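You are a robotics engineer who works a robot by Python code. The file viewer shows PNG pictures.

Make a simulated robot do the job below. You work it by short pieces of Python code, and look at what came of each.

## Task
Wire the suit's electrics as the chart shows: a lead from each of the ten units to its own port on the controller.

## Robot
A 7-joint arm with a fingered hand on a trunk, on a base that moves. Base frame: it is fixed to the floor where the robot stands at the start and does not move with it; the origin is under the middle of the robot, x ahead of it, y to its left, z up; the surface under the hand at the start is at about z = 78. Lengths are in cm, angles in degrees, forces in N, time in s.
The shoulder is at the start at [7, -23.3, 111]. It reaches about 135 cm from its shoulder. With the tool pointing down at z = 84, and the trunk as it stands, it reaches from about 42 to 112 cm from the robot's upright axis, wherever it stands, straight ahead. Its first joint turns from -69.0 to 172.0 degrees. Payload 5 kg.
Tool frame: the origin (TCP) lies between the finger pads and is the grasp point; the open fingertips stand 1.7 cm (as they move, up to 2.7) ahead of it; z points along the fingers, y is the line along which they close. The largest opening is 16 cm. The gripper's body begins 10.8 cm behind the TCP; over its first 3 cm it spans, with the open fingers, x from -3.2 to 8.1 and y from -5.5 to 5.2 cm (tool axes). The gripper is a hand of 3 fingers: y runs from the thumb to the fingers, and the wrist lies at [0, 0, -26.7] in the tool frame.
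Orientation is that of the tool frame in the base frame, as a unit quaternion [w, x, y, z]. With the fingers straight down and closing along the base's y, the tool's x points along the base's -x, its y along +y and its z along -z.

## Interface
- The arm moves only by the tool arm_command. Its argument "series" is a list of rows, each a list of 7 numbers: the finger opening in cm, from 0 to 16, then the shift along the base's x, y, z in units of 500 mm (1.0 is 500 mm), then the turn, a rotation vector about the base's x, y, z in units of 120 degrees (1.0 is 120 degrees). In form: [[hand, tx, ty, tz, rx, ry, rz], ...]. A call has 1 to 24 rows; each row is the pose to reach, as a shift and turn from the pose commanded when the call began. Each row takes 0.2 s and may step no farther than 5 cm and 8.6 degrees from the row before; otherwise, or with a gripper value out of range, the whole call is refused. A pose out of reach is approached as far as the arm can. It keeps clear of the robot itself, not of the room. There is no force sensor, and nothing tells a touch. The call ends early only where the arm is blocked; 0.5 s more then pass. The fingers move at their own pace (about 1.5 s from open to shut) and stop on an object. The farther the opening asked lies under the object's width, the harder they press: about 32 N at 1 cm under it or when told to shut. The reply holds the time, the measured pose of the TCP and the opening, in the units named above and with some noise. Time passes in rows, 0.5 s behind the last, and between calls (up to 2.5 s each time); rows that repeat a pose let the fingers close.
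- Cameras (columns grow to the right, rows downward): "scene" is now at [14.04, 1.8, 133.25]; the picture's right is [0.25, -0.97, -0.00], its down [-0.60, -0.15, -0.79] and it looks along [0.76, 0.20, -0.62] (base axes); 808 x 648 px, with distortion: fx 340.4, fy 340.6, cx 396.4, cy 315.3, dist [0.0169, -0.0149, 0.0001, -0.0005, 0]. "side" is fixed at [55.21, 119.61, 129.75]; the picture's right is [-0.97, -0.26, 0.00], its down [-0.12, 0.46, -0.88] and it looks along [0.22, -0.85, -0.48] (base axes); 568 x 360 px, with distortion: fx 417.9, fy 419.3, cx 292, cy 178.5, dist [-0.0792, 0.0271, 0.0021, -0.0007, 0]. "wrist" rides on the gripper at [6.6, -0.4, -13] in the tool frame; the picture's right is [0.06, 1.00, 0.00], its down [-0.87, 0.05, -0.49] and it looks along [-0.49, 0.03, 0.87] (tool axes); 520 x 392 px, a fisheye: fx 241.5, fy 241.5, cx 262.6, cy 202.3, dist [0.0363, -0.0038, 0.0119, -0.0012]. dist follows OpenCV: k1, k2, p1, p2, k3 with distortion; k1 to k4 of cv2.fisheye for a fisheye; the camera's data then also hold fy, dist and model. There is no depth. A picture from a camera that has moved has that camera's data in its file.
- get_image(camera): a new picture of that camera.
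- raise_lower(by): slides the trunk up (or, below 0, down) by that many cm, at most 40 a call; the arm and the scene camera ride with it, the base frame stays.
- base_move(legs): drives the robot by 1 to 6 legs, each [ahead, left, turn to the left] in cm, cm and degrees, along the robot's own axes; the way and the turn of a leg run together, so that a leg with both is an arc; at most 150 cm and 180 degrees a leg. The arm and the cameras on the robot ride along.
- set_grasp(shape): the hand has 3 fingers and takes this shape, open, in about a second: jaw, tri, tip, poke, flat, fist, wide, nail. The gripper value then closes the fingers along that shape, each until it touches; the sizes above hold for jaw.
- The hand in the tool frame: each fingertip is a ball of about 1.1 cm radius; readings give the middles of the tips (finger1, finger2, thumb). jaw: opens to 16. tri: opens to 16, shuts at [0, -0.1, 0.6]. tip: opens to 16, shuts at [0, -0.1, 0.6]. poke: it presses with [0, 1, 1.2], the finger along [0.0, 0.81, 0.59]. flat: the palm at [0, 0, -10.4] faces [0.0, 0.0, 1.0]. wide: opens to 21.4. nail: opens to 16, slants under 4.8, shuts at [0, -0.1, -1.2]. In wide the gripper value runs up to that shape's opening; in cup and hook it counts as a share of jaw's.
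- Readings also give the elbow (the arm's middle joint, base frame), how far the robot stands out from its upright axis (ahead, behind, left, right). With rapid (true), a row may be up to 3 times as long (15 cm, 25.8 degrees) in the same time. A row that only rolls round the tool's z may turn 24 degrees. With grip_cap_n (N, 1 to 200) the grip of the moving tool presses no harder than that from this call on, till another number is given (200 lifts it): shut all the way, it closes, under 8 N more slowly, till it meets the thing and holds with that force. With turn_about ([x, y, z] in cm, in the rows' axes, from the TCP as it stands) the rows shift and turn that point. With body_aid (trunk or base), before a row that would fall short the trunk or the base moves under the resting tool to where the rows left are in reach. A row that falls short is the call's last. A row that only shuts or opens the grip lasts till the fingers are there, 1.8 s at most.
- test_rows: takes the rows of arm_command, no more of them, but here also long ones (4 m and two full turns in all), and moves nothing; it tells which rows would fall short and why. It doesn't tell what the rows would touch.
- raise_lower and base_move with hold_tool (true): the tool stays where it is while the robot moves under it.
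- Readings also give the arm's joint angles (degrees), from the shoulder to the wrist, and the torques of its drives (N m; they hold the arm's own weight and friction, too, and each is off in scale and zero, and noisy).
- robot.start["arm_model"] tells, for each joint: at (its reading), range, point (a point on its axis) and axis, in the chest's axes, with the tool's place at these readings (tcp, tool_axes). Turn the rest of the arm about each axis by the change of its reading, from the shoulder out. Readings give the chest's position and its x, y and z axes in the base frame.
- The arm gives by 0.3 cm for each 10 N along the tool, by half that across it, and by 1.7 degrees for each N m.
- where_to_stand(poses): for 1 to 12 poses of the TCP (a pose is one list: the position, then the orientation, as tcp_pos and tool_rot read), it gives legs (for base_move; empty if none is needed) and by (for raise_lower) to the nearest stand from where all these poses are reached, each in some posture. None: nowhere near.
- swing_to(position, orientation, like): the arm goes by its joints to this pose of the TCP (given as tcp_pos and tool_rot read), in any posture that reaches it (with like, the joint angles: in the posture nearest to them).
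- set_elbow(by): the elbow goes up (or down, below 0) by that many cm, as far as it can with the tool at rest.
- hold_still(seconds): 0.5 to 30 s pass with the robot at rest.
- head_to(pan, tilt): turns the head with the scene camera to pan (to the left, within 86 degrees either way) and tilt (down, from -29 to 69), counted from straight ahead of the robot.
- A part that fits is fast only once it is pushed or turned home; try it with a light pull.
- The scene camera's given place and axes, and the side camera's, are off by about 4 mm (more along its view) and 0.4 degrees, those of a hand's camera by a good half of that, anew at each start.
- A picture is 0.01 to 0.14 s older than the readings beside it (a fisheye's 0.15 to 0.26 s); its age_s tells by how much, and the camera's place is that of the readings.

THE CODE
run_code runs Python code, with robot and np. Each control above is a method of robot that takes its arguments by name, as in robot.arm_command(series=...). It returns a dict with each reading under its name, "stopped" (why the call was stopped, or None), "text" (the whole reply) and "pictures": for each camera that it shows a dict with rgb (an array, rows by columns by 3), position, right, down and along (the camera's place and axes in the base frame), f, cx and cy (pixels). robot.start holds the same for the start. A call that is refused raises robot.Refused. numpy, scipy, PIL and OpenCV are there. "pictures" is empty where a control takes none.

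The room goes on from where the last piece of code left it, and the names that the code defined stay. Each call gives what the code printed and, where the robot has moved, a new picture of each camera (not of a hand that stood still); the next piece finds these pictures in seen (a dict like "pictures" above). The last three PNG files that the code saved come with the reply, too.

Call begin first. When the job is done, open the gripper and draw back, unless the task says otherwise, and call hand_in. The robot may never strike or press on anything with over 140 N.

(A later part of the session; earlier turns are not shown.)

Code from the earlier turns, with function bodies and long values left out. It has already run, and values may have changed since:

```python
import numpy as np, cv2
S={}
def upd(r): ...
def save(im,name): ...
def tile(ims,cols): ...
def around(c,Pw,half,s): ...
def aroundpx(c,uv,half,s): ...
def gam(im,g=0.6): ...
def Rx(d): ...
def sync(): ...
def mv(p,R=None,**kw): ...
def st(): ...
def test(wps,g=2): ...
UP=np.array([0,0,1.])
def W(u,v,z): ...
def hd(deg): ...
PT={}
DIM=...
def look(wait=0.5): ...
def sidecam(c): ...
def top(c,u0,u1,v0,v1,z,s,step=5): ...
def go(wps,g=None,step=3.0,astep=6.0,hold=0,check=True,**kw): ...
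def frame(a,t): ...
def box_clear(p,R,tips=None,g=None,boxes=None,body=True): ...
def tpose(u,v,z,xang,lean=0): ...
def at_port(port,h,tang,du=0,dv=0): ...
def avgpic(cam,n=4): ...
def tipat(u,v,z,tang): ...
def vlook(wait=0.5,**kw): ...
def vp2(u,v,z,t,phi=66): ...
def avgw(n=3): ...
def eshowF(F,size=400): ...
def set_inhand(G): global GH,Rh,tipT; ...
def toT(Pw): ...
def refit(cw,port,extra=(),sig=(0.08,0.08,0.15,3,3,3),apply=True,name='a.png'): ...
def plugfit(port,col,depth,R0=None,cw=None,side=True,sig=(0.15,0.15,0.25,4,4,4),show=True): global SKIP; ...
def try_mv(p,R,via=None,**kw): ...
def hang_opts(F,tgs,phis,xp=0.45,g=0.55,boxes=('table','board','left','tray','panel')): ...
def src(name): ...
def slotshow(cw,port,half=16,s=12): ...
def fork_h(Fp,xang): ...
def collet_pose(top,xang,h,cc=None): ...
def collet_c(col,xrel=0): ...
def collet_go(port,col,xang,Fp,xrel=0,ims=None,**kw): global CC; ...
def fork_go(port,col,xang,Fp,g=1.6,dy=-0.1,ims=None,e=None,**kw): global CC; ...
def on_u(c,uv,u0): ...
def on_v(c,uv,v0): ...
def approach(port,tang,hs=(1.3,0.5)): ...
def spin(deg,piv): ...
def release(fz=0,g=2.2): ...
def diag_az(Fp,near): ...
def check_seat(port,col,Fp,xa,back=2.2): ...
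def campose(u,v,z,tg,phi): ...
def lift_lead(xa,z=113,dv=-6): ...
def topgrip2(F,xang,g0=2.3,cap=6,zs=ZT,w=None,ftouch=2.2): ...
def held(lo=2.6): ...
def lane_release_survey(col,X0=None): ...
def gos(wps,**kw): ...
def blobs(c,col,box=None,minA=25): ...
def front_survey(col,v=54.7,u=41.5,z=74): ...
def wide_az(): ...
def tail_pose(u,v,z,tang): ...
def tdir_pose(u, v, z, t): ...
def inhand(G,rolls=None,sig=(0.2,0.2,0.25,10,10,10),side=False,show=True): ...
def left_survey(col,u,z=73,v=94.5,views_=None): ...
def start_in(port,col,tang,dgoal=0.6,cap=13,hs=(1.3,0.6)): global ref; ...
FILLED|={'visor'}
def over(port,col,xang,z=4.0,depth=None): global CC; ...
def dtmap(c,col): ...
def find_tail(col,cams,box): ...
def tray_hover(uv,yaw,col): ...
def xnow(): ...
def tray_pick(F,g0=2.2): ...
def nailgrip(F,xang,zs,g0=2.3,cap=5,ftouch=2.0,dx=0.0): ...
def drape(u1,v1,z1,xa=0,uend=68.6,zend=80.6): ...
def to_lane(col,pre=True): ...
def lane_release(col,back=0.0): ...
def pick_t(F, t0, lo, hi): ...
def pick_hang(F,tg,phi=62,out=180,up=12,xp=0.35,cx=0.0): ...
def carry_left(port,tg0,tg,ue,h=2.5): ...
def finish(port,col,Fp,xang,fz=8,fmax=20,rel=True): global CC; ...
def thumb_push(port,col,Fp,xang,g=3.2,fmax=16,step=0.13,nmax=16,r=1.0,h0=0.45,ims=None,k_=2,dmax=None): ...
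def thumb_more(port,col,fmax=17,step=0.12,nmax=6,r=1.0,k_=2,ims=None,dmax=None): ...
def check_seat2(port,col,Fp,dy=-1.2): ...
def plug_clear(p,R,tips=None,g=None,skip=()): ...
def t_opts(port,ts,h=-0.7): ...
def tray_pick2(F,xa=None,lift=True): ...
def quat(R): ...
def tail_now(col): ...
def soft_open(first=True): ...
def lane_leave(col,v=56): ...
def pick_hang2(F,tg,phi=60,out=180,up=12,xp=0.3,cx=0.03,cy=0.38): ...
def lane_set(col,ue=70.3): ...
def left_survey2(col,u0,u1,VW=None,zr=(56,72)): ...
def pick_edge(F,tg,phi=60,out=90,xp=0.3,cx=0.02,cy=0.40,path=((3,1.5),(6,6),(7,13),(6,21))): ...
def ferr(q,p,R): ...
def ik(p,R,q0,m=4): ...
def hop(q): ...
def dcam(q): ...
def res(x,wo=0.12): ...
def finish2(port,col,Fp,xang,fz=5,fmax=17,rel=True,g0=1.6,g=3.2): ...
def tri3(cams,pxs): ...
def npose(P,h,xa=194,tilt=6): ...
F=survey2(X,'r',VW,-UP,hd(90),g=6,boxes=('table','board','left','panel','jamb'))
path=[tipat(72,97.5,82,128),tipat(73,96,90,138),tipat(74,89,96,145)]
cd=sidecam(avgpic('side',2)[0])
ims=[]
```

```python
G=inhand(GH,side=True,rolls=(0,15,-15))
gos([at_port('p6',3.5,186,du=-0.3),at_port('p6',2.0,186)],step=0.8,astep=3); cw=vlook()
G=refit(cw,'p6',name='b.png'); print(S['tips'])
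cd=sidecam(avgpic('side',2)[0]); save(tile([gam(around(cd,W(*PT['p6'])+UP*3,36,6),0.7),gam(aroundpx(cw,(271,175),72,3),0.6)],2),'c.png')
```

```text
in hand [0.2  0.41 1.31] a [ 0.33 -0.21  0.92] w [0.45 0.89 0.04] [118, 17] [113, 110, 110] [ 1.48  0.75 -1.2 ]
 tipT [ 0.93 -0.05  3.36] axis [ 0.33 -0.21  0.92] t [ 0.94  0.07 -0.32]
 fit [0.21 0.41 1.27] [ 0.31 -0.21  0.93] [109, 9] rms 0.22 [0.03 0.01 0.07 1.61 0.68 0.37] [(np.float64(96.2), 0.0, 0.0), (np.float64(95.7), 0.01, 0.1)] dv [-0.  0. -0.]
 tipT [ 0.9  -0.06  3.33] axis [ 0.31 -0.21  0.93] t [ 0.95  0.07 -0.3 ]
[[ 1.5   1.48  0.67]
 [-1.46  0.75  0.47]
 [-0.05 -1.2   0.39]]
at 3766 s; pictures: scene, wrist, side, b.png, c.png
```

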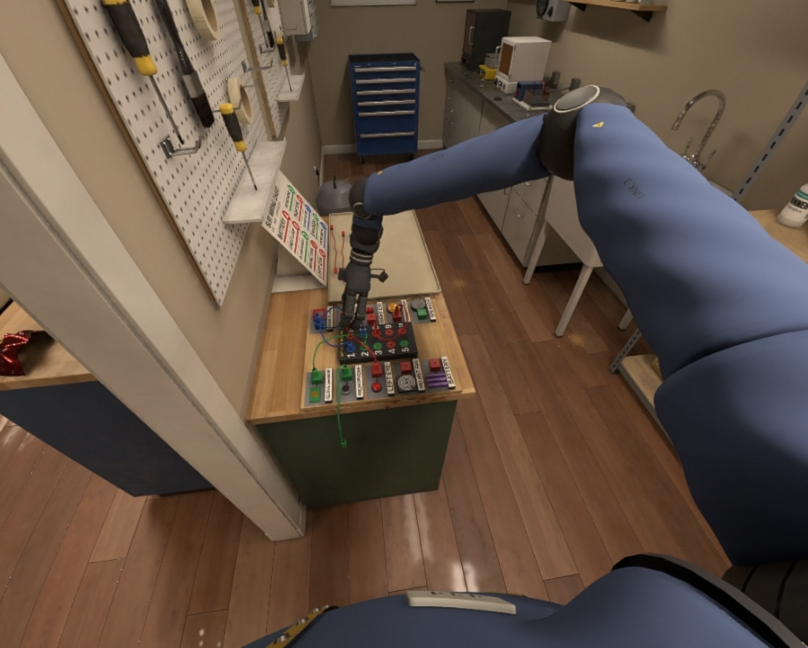

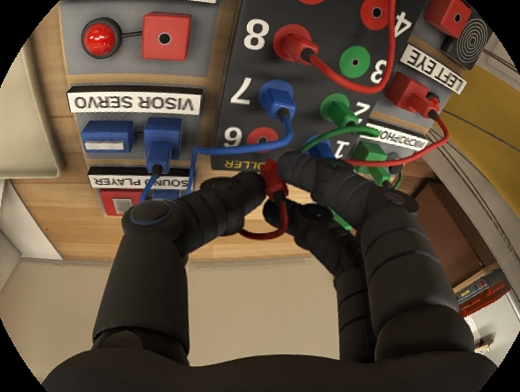

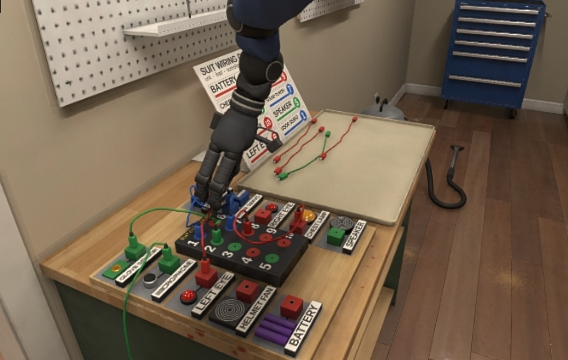

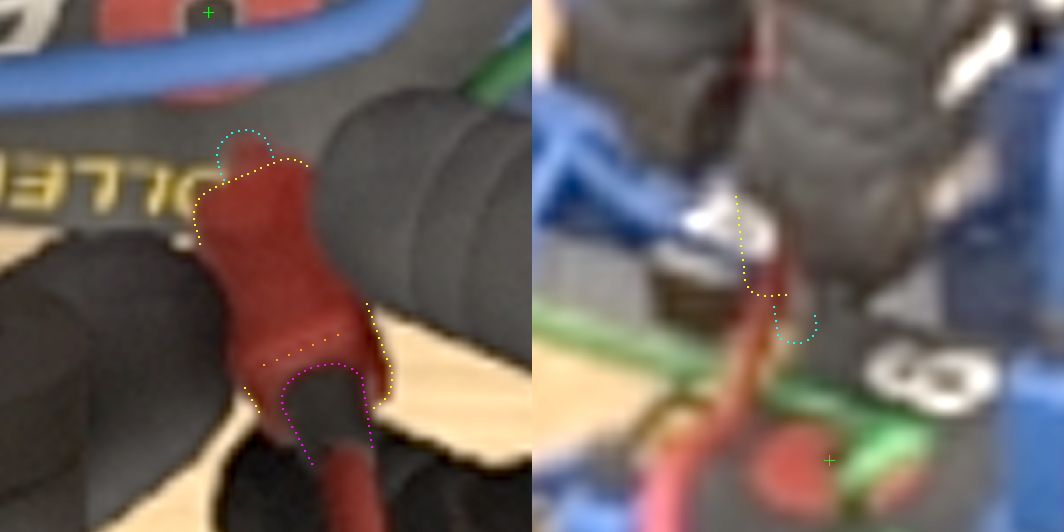

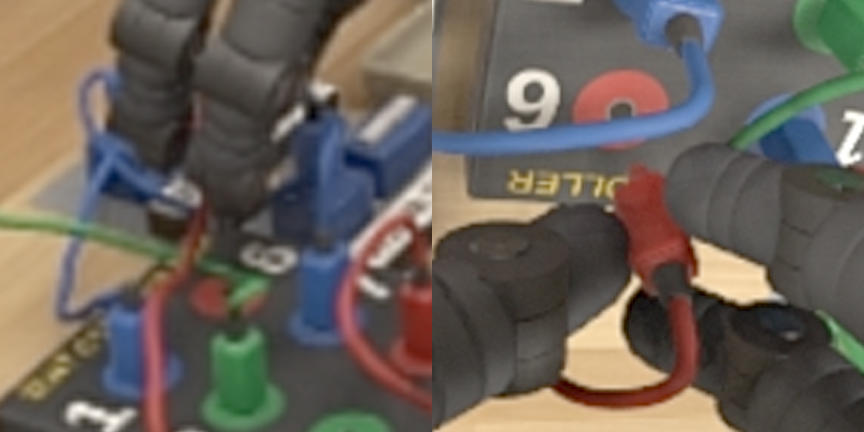

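```python
Fp,log=start_in('p6','r',186,dgoal=0.72,hs=(1.1,0.5))
```

```text
fit [0.2  0.41 1.24] [ 0.29 -0.2   0.94] [86, 14] rms 0.23 [0.03 0.01 0.07 1.85 0.59 0.44] [(np.float64(83.7), 0.0, 0.0), (np.float64(83.6), 0.01, 0.1)] dv [ 0.01 -0.01 -0.01]
 tipT [ 0.84 -0.04  3.32] axis [ 0.29 -0.2   0.94] t [ 0.96  0.06 -0.28]
 fit [0.18 0.41 1.27] [ 0.28 -0.21  0.94] [79, 4] rms 0.22 [0.03 0.01 0.07 2.1  0.56 0.47] [(np.float64(78.6), 0.0, 0.0), (np.float64(78.4), 0.0, 0.1)] dv [-0.  0.  0.]
 tipT [ 0.81 -0.05  3.35] axis [ 0.28 -0.21  0.94] t [ 0.96  0.06 -0.28]
  vservo [-0.   -0.07  0.06] [-0.39 -0.03 -0.49] 31
  vservo [-0.01  0.05 -0.01] [-0.39 -0.01 -0.49] 33
  vservo [-0.05 -0.03  0.03] [-0.39 -0.01 -0.49] 34
  d 0.00 F 0.3 [-0.03  0.04] [ 1.48  0.75 -1.2 ]
  d 0.20 F 0.3 [0.06 0.02] [ 1.48  0.75 -1.2 ]
  d 0.31 F 1.2 [-0.03  0.01] [ 1.48  0.75 -1.04]
  d 0.31 F 0.9 [-0.03  0.01] [ 1.48  0.75 -1.04]
  d 0.48 F 2.2 [-0.   -0.02] [ 1.48  0.75 -1.04]
  depth 0.24 axis [ 0.09  0.05 -0.99] n [0.83 0.55 0.1 ] [95, 5] sdz 0.05
  depth 0.28 axis [ 0.05 -0.01 -1.  ] n [0.82 0.57 0.03] [99, 0] sdz 0.06
     F 3.0 tool z 2.73 [ 1.62  0.48 -1.08]
  depth 0.46 axis [-0.03 -0.   -1.  ] n [ 0.83  0.55 -0.03] [88, 0] sdz 0.06
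     F 4.1 tool z 2.64 [ 1.62  0.48 -1.02]
  depth 0.30 axis [ 0.07  0.03 -1.  ] n [0.81 0.58 0.07] [101, 0] sdz 0.07
     F 7.8 tool z 2.55 [ 1.62  0.48 -1.02]
  depth 0.52 axis [ 0.01  0.01 -1.  ] n [0.81 0.58 0.01] [88, 0] sdz 0.08
     F 7.7 tool z 2.47 [ 1.62  0.48 -1.02]
  depth 0.83 axis [-0.08 -0.04 -1.  ] n [ 0.83  0.56 -0.09] [79, 3] sdz 0.05
     F 10.2 tool z 2.40 [ 1.62  0.48 -1.02]
at 3786 s; pictures: scene, wrist, side, b.png, a.png
```

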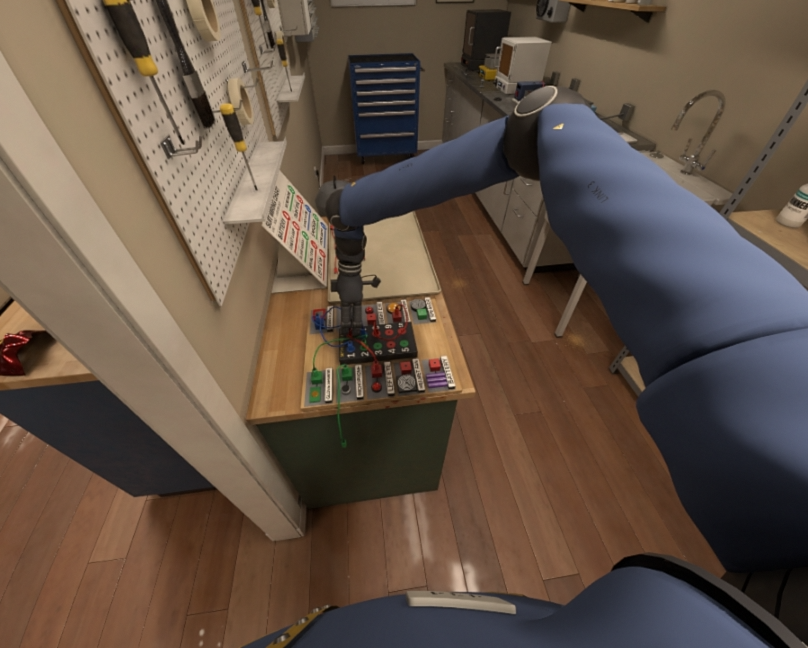

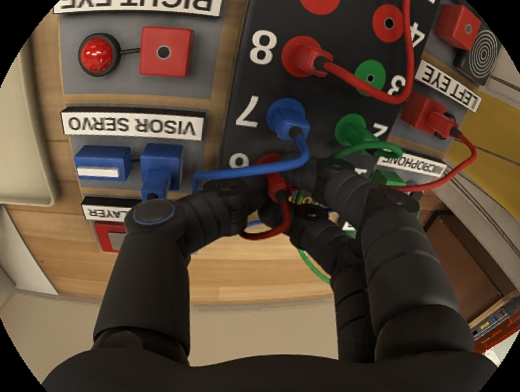

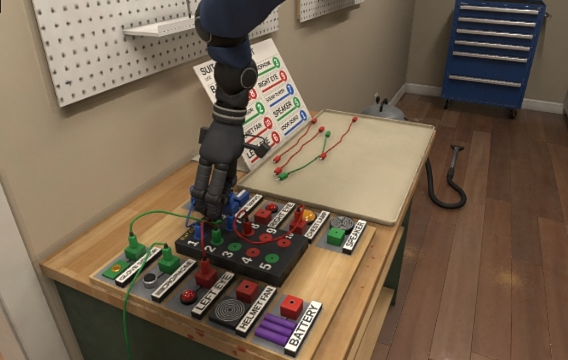

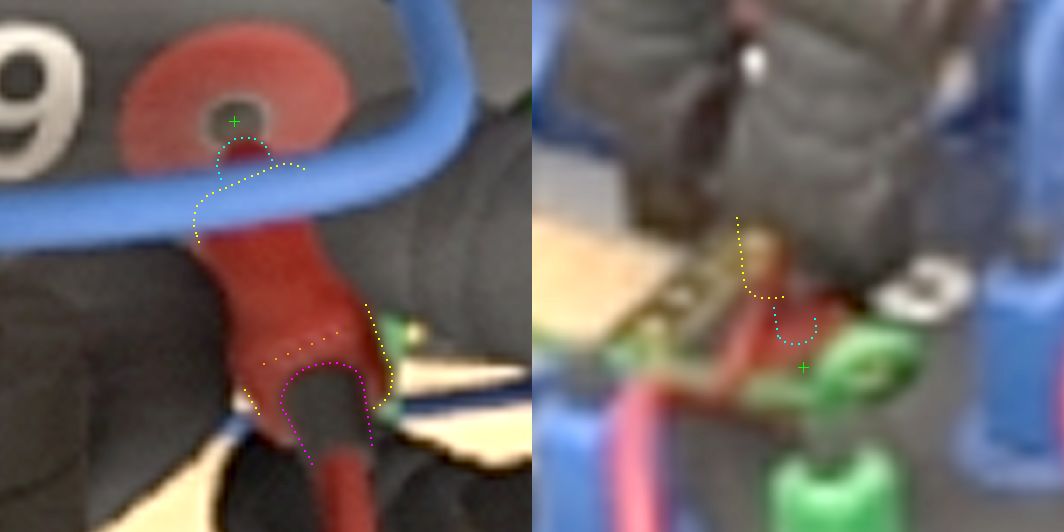

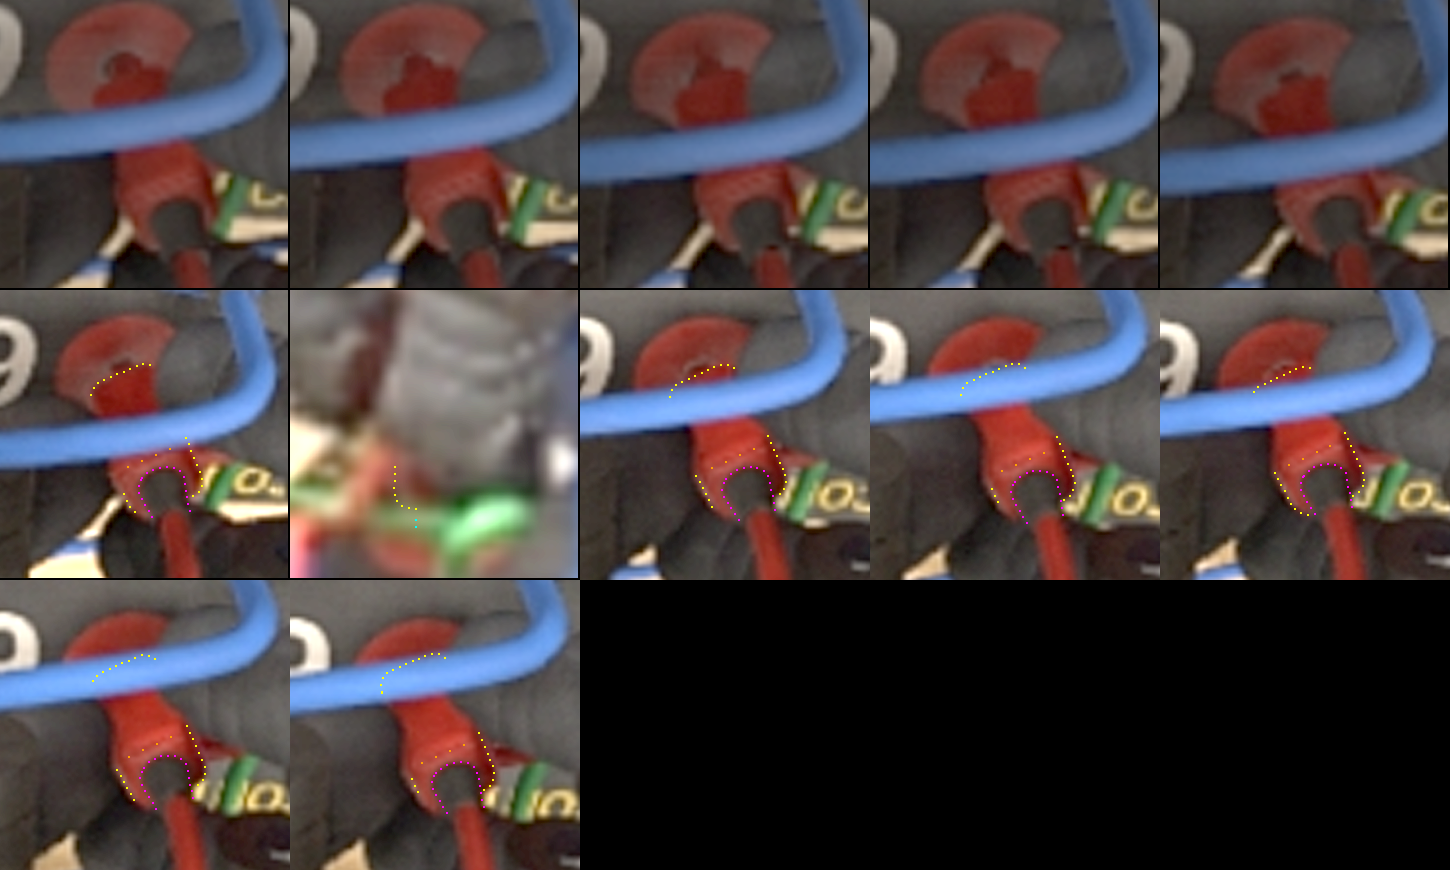

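```python
release(9,g=2.2); cw=vlook(); im0=gam(aroundpx(cw,(271,185),45,4),0.7)
out=[plugfit('p6','r',d,R0=Fp['R'],cw=cw,sig=(0.1,0.1,0.25,10,6,6)) for d in (0.4,0.8)]; Fp=max(out,key=lambda F:F['score'])
save(tile([im0]+eshowF(Fp,360),3),'a.png')
```

```text
depth 0.39 axis [ 0.    0.02 -1.  ] n [0.7  0.71 0.02] [120, 0] sdz 0.08
  depth 0.50 axis [-0.02  0.01 -1.  ] n [ 0.69  0.73 -0.01] [120, 0] sdz 0.07
at 3790 s; pictures: scene, wrist, side, a.png
```

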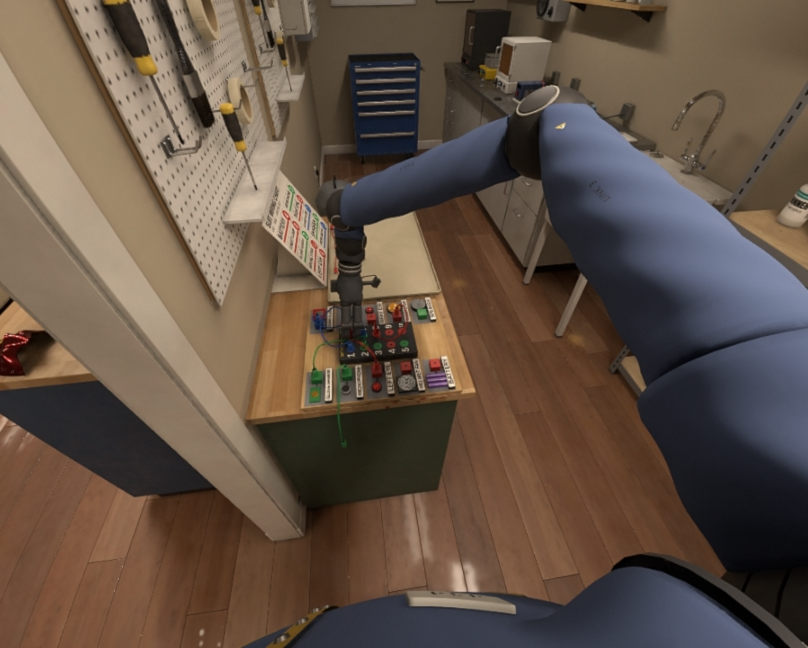

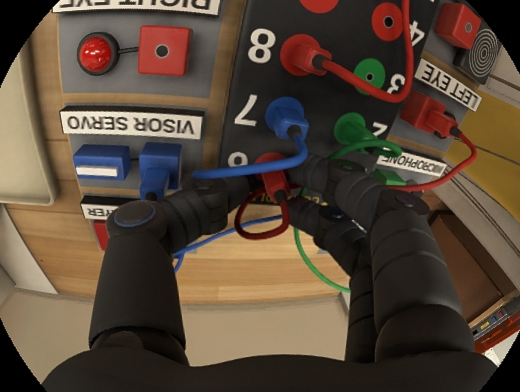

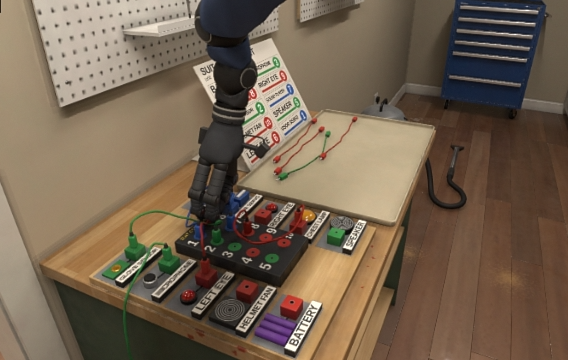

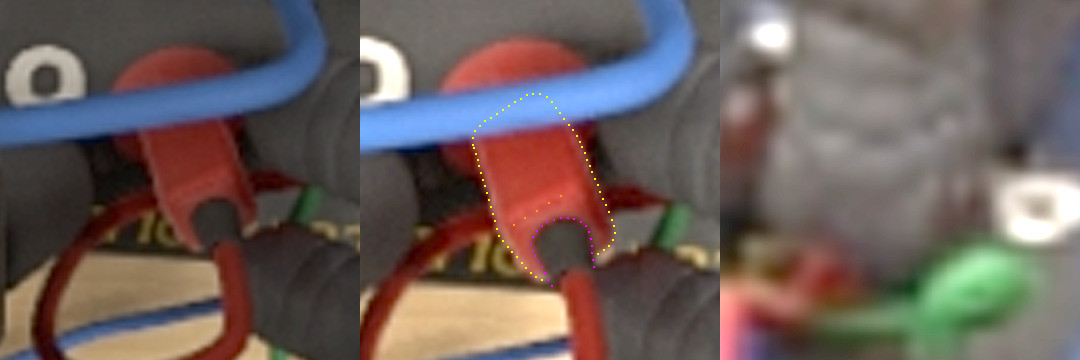

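```python
top_=Fp['p']-Fp['R'][:,0]*DIM['r']['L']/2; xa=diag_az(Fp,186); print(xa)
mv(S['cp']+UP*1.3,step=0.5); CC=np.array([0,1.0,1.2]); p,R=collet_pose(top_,xa,0.6); mv(p+S['off'],R,step=0.6,astep=3); cw=vlook(); S['off']=S['cp']-S['vp']
out=[plugfit('p6','r',d,R0=Fp['R'],cw=cw,sig=(0.15,0.15,0.25,10,6,6)) for d in (0.3,0.6)]; Fp=max(out,key=lambda F:F['score'])
save(tile([gam(aroundpx(cw,(271,185),60,3),0.7)]+eshowF(Fp,360),3),'a.png'); print(S['tips'])
```

```text
180.37626165996113
  depth 0.45 axis [-0.02  0.01 -1.  ] n [ 0.79  0.61 -0.01] [117, 26] sdz 0.07
  depth 0.48 axis [-0.02  0.01 -1.  ] n [ 0.79  0.61 -0.01] [118, 25] sdz 0.06
[[ 1.49  2.21  0.55]
 [-1.48  2.15  0.55]
 [ 0.03 -2.36  0.52]]
at 3793 s; pictures: scene, wrist, side, a.png
```

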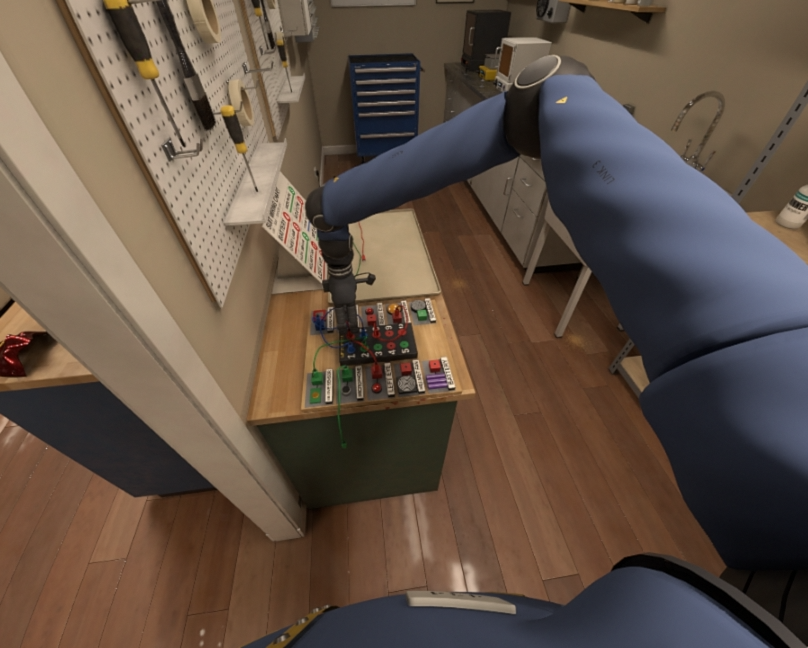

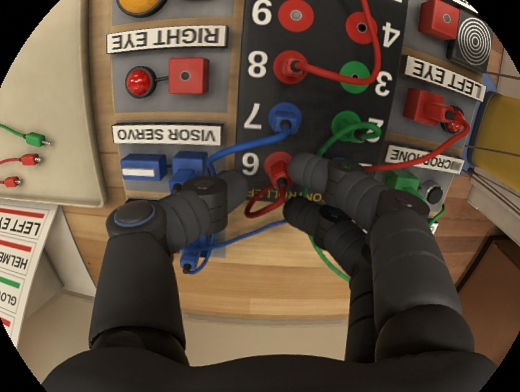

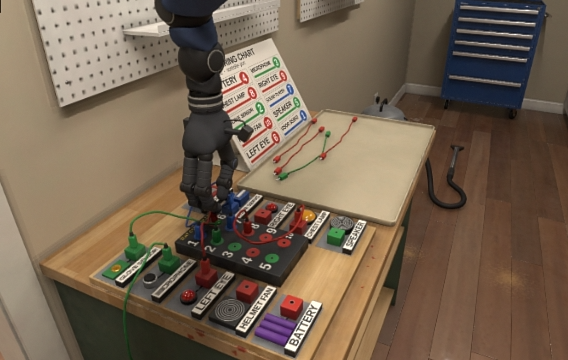

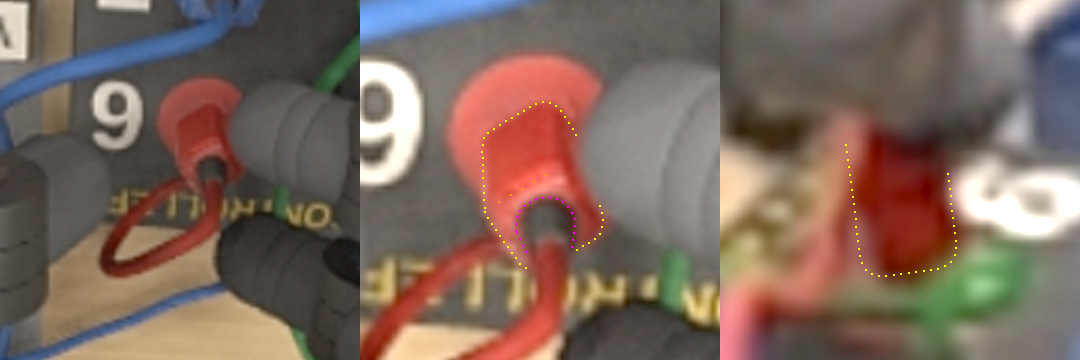

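```python
xa=diag_az(Fp,180); print(xa); top_=Fp['p']-Fp['R'][:,0]*DIM['r']['L']/2
p,R=collet_pose(top_,xa,0.6); mv(p+S['off'],R,astep=3); ims=[]
log=fork_go('p6','r',xa,Fp,g=2.2,dy=-0.05,e=0.86,ims=ims,fmax=19,nmax=16,dmax=1.3); save(tile(ims,6),'a.png')
save(gam(aroundpx(S['cw'],(280,185),50,6),0.7),'b.png')
```

```text
172.7526158003084
 CC [0.01 2.13 1.22]
  d 0.12 F 2.6 [-0.01 -0.04] [ 2.08  2.15 -2.36] [0.62 0.55 0.52]
  d 0.26 F 3.3 [-0.05  0.  ] [ 2.22  2.15 -2.36] [0.71 0.55 0.52]
  d 0.40 F 3.2 [ 0.03 -0.  ] [ 2.19  2.15 -2.36] [0.58 0.55 0.52]
  d 0.40 F 5.1 [0.02 0.02] [ 2.14  2.15 -2.36] [0.59 0.55 0.52]
  d 0.41 F 6.8 [0.02 0.01] [ 2.14  2.15 -2.36] [0.59 0.55 0.52]
  d 0.37 F 10.2 [-0.01  0.  ] [ 2.04  2.15 -2.36] [0.75 0.55 0.52]
  d 0.41 F 12.7 [-0.   -0.02] [ 2.24  2.15 -2.36] [0.58 0.55 0.52]
  d 0.45 F 12.5 [-0.   -0.04] [ 2.24  2.15 -2.36] [0.58 0.55 0.52]
  d 0.42 F 15.9 [ 0.   -0.01] [ 2.12  2.15 -2.36] [0.66 0.55 0.52]
  d 0.43 F 18.5 [0.01 0.01] [ 2.01  2.15 -2.36] [0.65 0.55 0.52]
  d 0.50 F 19.6 [-0.02  0.03] [ 2.1   2.15 -2.36] [0.49 0.55 0.52]
at 3810 s; pictures: scene, wrist, side, a.png, b.png
```

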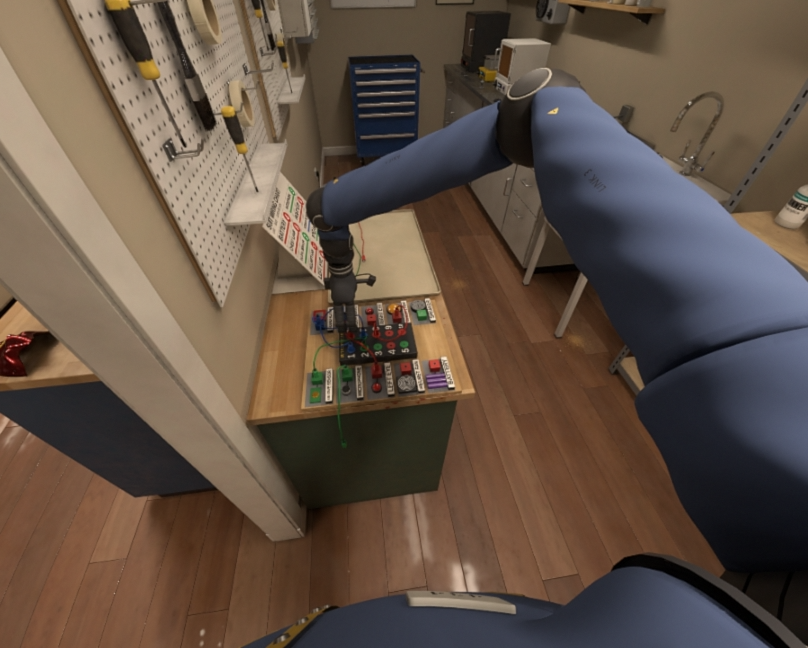

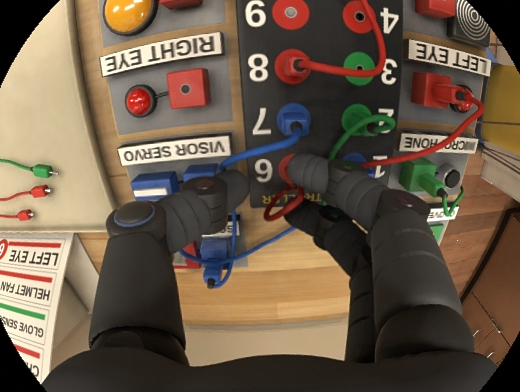

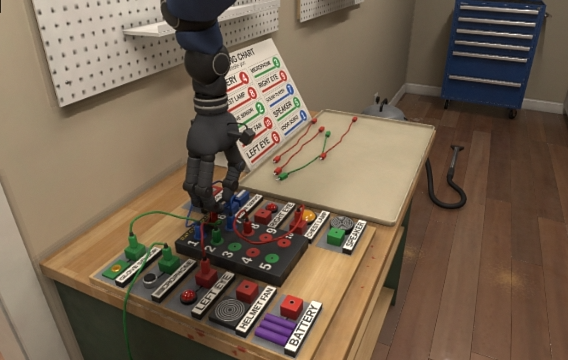

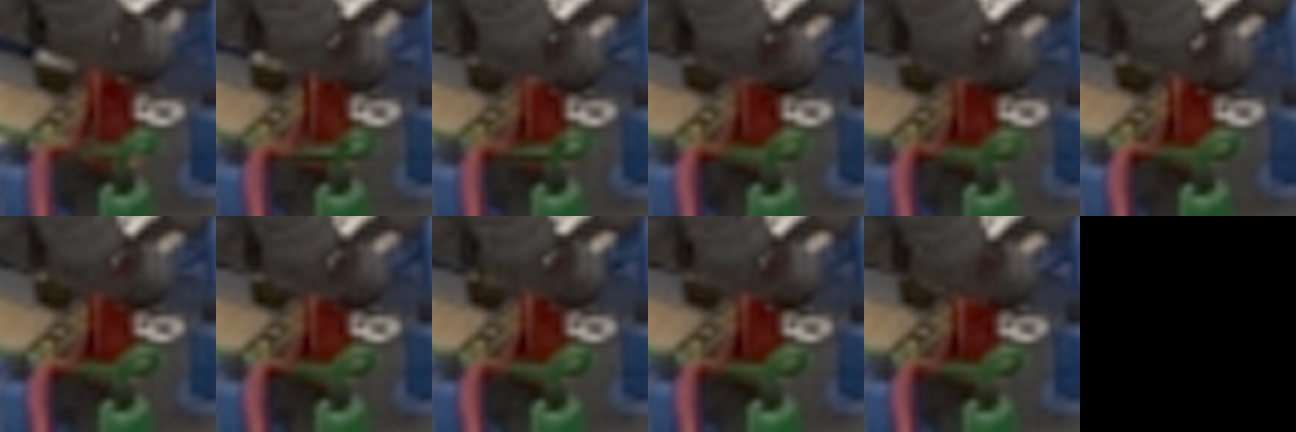

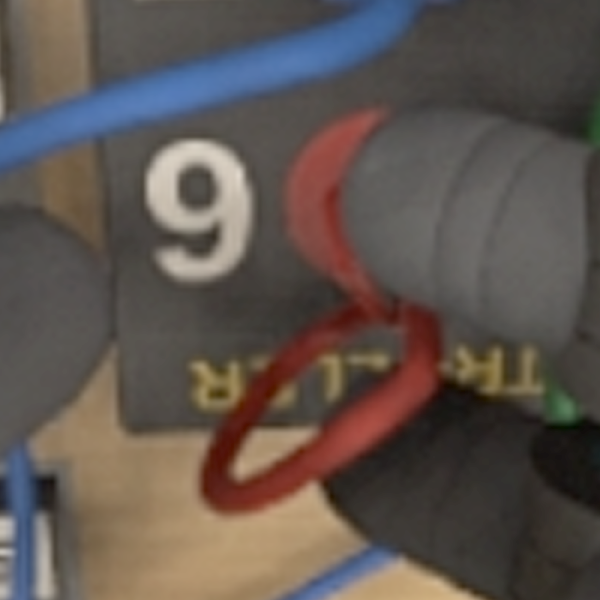

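```python
mv(S['cp']+UP*0.7,step=0.3); mv(S['cp']+UP*0.9+S['cR'][:,1]*1.6,step=0.5); cw=vlook()
out=[plugfit('p6','r',d,R0=Fp['R']@Rx(ro),cw=cw,sig=(0.12,0.12,0.25,10,6,6)) for d in (0.55,0.9) for ro in (0,20)]; print([round(F['score']) for F in out]); Fp=max(out,key=lambda F:F['score'])
save(tile([gam(aroundpx(cw,(271,185),60,3),0.7)]+eshowF(Fp,360),3),'a.png')
```

```text
depth 0.69 axis [ 0.02 -0.03 -1.  ] n [0.77 0.63 0.  ] [129, 15] sdz 0.07
  depth 0.68 axis [ 0.02 -0.03 -1.  ] n [0.78 0.62 0.  ] [129, 14] sdz 0.07
  depth 0.71 axis [ 0.02 -0.03 -1.  ] n [ 0.77  0.63 -0.  ] [129, 15] sdz 0.07
  depth 0.72 axis [ 0.02 -0.03 -1.  ] n [ 0.78  0.62 -0.  ] [129, 14] sdz 0.07
[92, 87, 93, 88]
at 3813 s; pictures: scene, wrist, side, a.png
```

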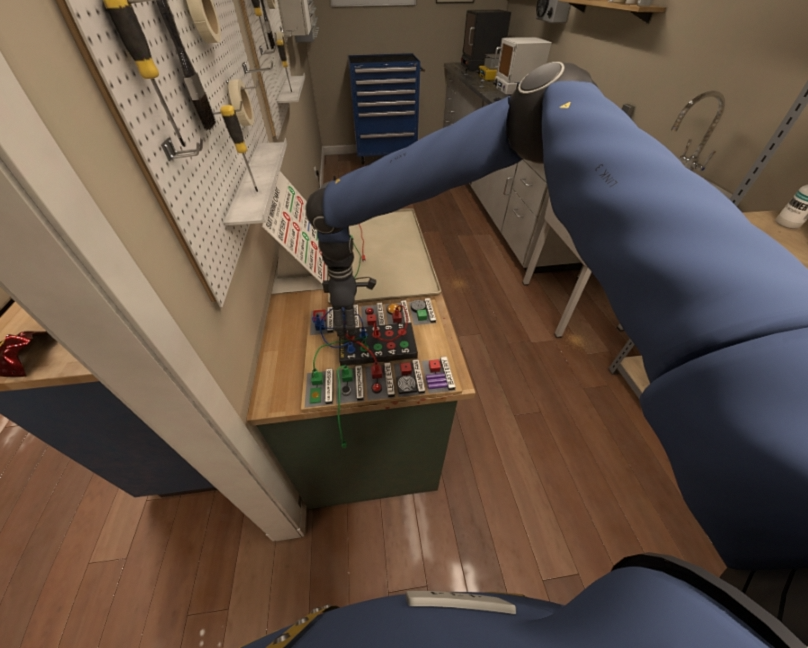

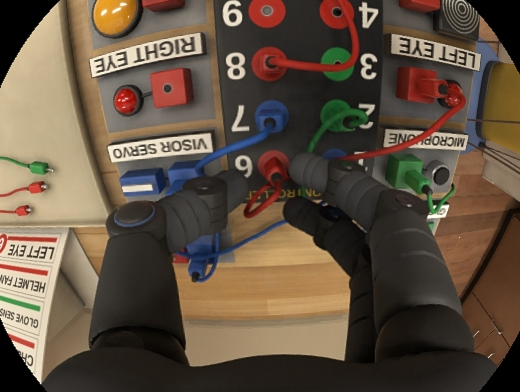

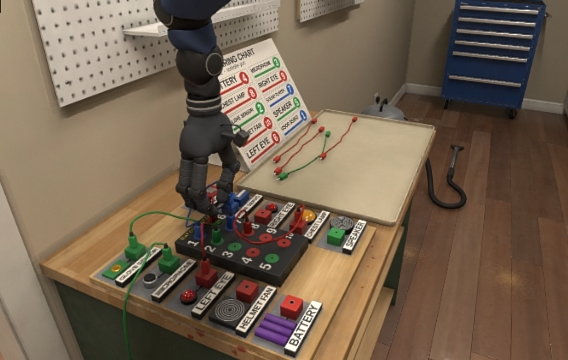

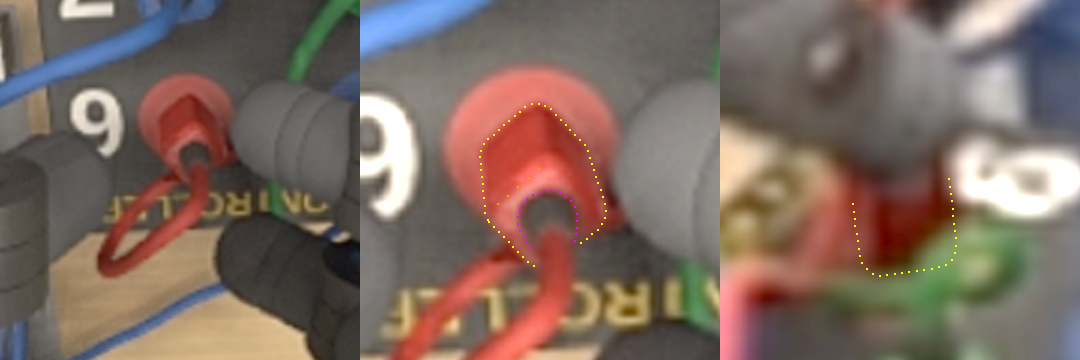

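```python
FILLED.add('p6')
gos([(S['cp']+UP*7+S['cR'][:,1]*0.5,S['cR'])],step=1.0)
pc,Rc=campose(62,78.6,87,155,10); print(box_clear(pc,Rc,g=3),plug_clear(pc,Rc,g=3))
ok=try_mv(pc,Rc,via=[vp2(72,74,98,160,55),campose(61,79,93,155,12)],g=3,step=1.8,astep=4); st()
if ok:
    cw=avgw(4); cw=cw[0] if isinstance(cw,tuple) else cw
    save(gam(around(cw,W(*PT['p6'])+UP*1.5,50,9),0.6)[::-1,::-1],'a.png')
```

```text
{'table': 6.92, 'tray': 19.69, 'board': 5.37, 'ctl': 2.42, 'left': 3.78, 'right': 8.7, 'wall': 25.26, 'shelf': 23.17, 'panel': 10.56, 'chart': 27.92, 'shelves': 24.92, 'jamb': 27.86} {'p1': 2.99, 'p2': 3.83, 'p6': 4.26}
t 3820.9 p [85.94 59.95 91.32] err [-0.05 -0.01  0.01] [0.11 0.16 0.23] q [  68.    46.4 -107.3  103.5   15.7    6.7  -24.3] g 2.86
at 3823 s; pictures: scene, wrist, side, a.png
```

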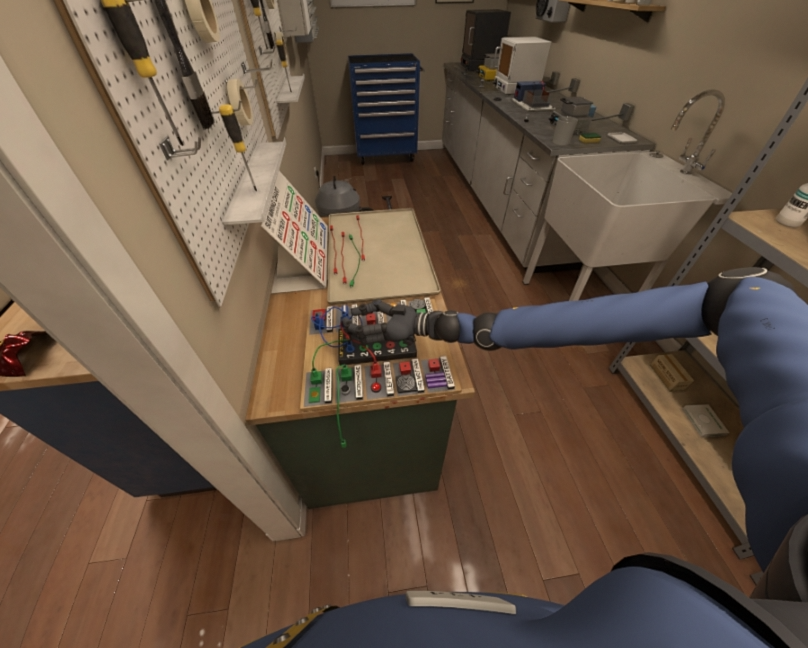

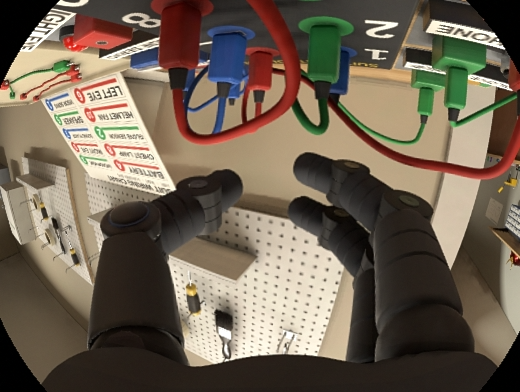

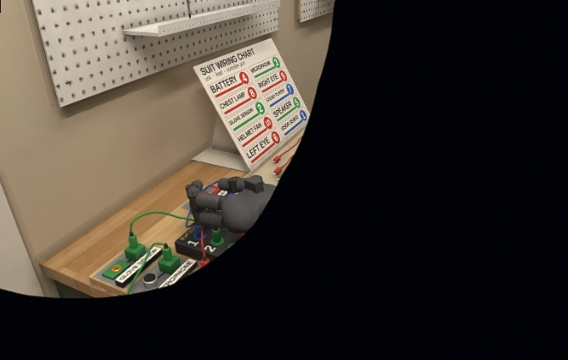

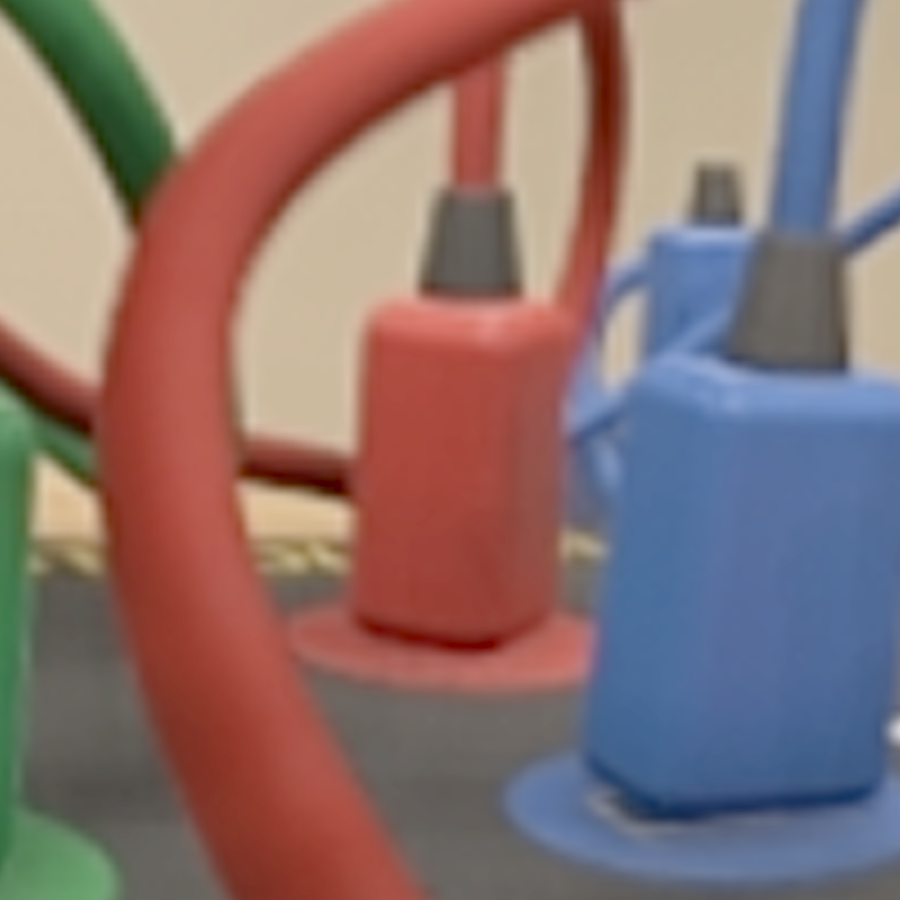

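```python
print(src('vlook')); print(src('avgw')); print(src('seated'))
cwl=cw; ims=[]
for port,col,ros in (('p6','r',(40,55)),('p7','b',(0,)),('p8','r',(0,22,45,67)),('p2','g',(0,22,45,67))):
    out=[plugfit(port,col,DIM[col]['tip']-0.1,R0=frame(-UP,hd(0.43+ro)),cw=cwl,side=False,sig=(0.15,0.15,0.25,10,4,4)) for ro in ros]; Fq=max(out,key=lambda F:F['score']); print(port,'=>%.2f'%Fq['depth']); ims.append(eshowF(Fq,400)[0])
save(tile(ims,4),'a.png')
```

```text
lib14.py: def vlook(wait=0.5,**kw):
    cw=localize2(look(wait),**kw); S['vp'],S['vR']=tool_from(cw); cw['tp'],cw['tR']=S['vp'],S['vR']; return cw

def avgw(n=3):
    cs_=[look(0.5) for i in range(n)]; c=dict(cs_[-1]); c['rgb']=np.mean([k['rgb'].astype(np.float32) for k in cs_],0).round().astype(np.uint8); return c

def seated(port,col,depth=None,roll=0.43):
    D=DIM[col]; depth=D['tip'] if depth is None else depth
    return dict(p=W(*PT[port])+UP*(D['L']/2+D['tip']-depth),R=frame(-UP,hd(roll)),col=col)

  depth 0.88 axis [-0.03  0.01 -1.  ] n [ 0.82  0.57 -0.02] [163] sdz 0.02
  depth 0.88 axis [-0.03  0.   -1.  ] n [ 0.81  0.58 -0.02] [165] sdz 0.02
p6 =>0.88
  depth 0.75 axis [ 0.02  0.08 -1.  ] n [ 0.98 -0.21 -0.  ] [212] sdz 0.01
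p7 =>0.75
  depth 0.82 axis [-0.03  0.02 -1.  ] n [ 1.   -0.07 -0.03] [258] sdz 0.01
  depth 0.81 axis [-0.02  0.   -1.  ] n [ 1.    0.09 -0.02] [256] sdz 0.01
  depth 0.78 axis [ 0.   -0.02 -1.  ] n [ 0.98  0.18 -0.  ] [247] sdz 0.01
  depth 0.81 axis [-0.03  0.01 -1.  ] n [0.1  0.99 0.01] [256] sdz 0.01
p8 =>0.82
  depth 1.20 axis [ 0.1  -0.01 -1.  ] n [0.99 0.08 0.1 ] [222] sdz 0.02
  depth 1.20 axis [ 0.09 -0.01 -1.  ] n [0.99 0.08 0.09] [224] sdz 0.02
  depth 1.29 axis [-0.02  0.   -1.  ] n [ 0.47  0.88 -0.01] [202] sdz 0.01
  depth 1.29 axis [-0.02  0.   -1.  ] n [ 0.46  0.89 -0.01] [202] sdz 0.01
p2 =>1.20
at 3823 s; pictures: a.png
```

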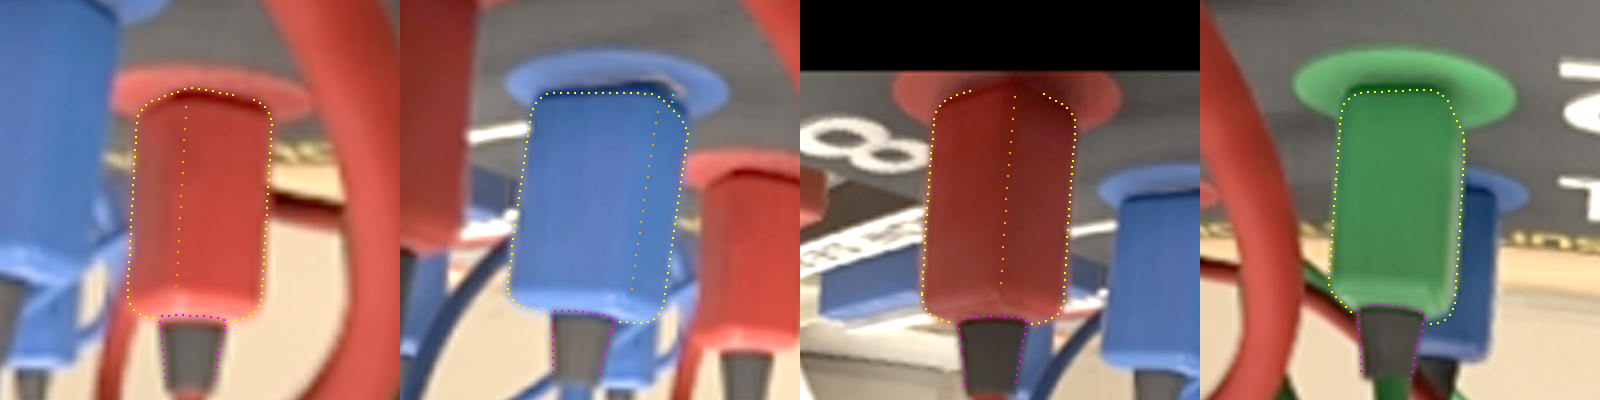

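```python
pc,Rc=campose(56.5,78.6,84.3,160,0); print(box_clear(pc,Rc,g=3),plug_clear(pc,Rc,g=3))
ok=try_mv(pc,Rc,via=[campose(56.5,79,87,160,3)],g=3,step=1.0,astep=3); st()
if ok:
    cw=avgw(5); save(gam(around(cw,W(*PT['p6'])+UP*1.5,60,8),0.6)[::-1,::-1],'a.png')
```

```text
{'table': 3.76, 'tray': 19.74, 'board': 2.21, 'ctl': 0.74, 'left': 0.97, 'right': 8.34, 'wall': 31.66, 'shelf': 28.37, 'panel': 8.11, 'chart': 31.41, 'shelves': 21.76, 'jamb': 33.48} {'p2': 3.31, 'p8': 4.04, 'leye': 4.51}
t 3825.3 p [80.38 62.45 90.86] err [ 0.06  0.05 -0.1 ] [0.18 0.37 0.43] q [  62.7   49.7 -106.    98.3   24.    23.9  -24.9] g 2.86
at 3828 s; pictures: scene, wrist, side, a.png
```

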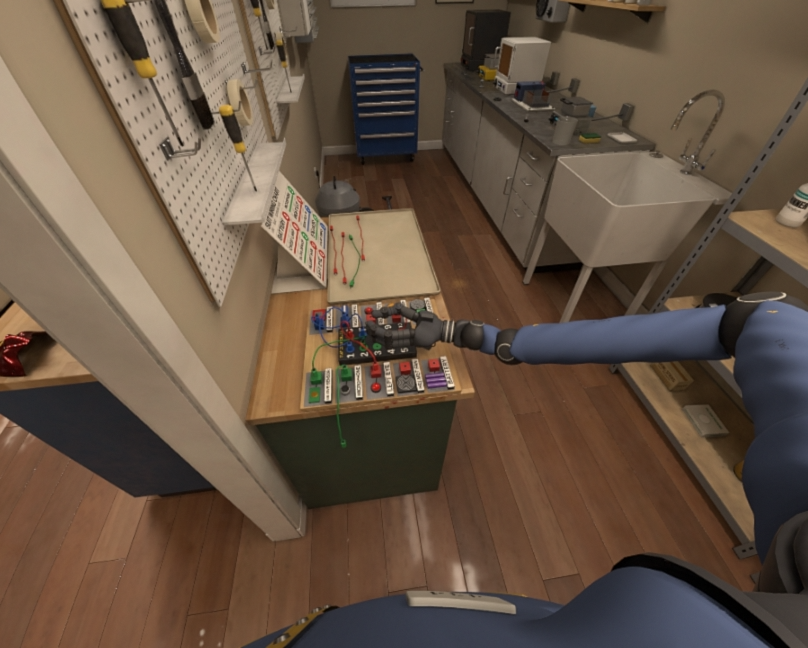

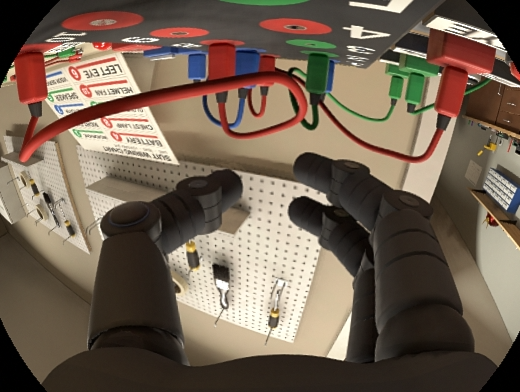

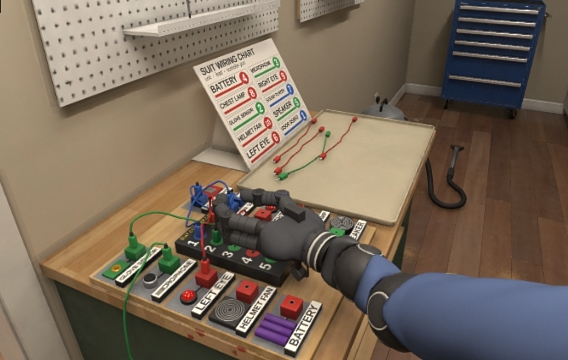

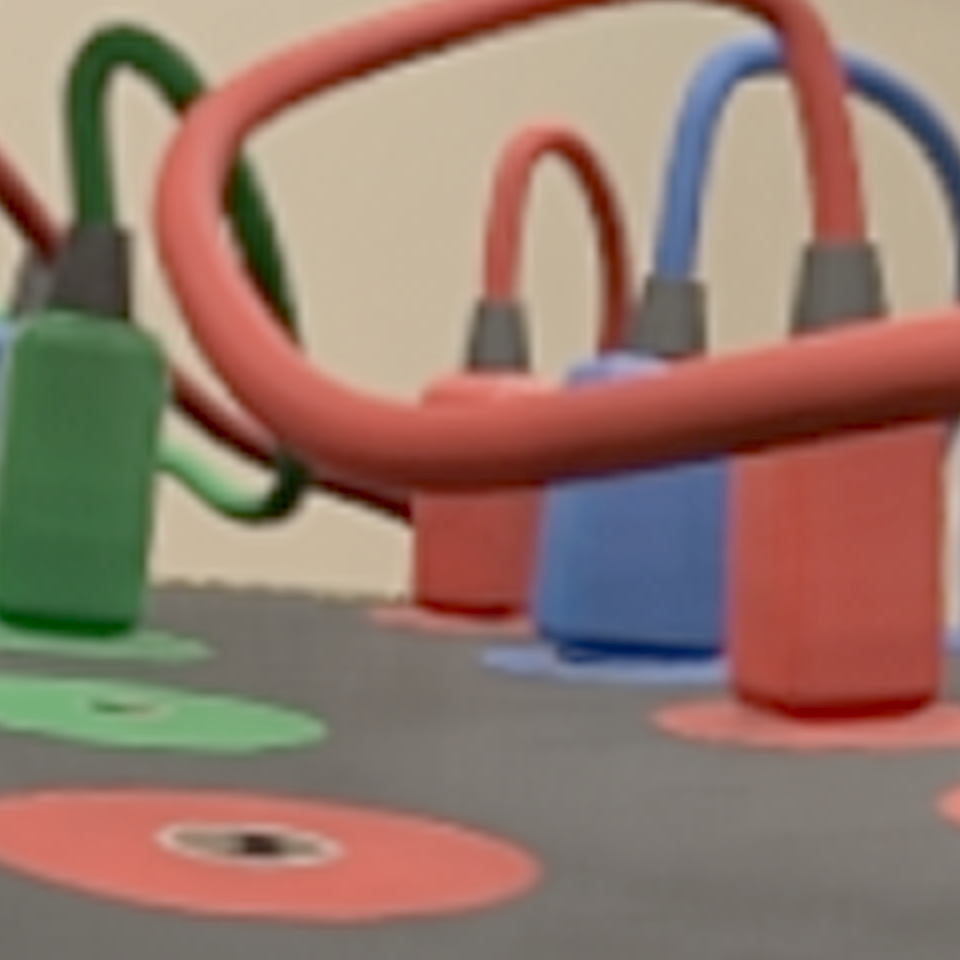

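```python
gos([campose(56.5,79,93,160,8),vp2(64,76,98,175,60),tpose(66,72,93,180)],g=7,step=1.8,astep=4); c1=vlook(1.0)
gos([tpose(66,80,93,180)],g=7,step=1.8); c2=vlook(1.0); st()
save(tile([top(c1,56,74,62,82,85,30,step=2),top(c2,56,74,62,82,85,30,step=2)],2),'a.png')
```

```text
t 3837.7 p [78.1  67.98 92.97] err [-0.2  -0.03 -0.03] [0.26 0.32 0.1 ] q [ 107.7   21.7 -124.3  105.6  -59.7    8.6   -8.8] g 6.96
at 3838 s; pictures: scene, wrist, side, a.png
```

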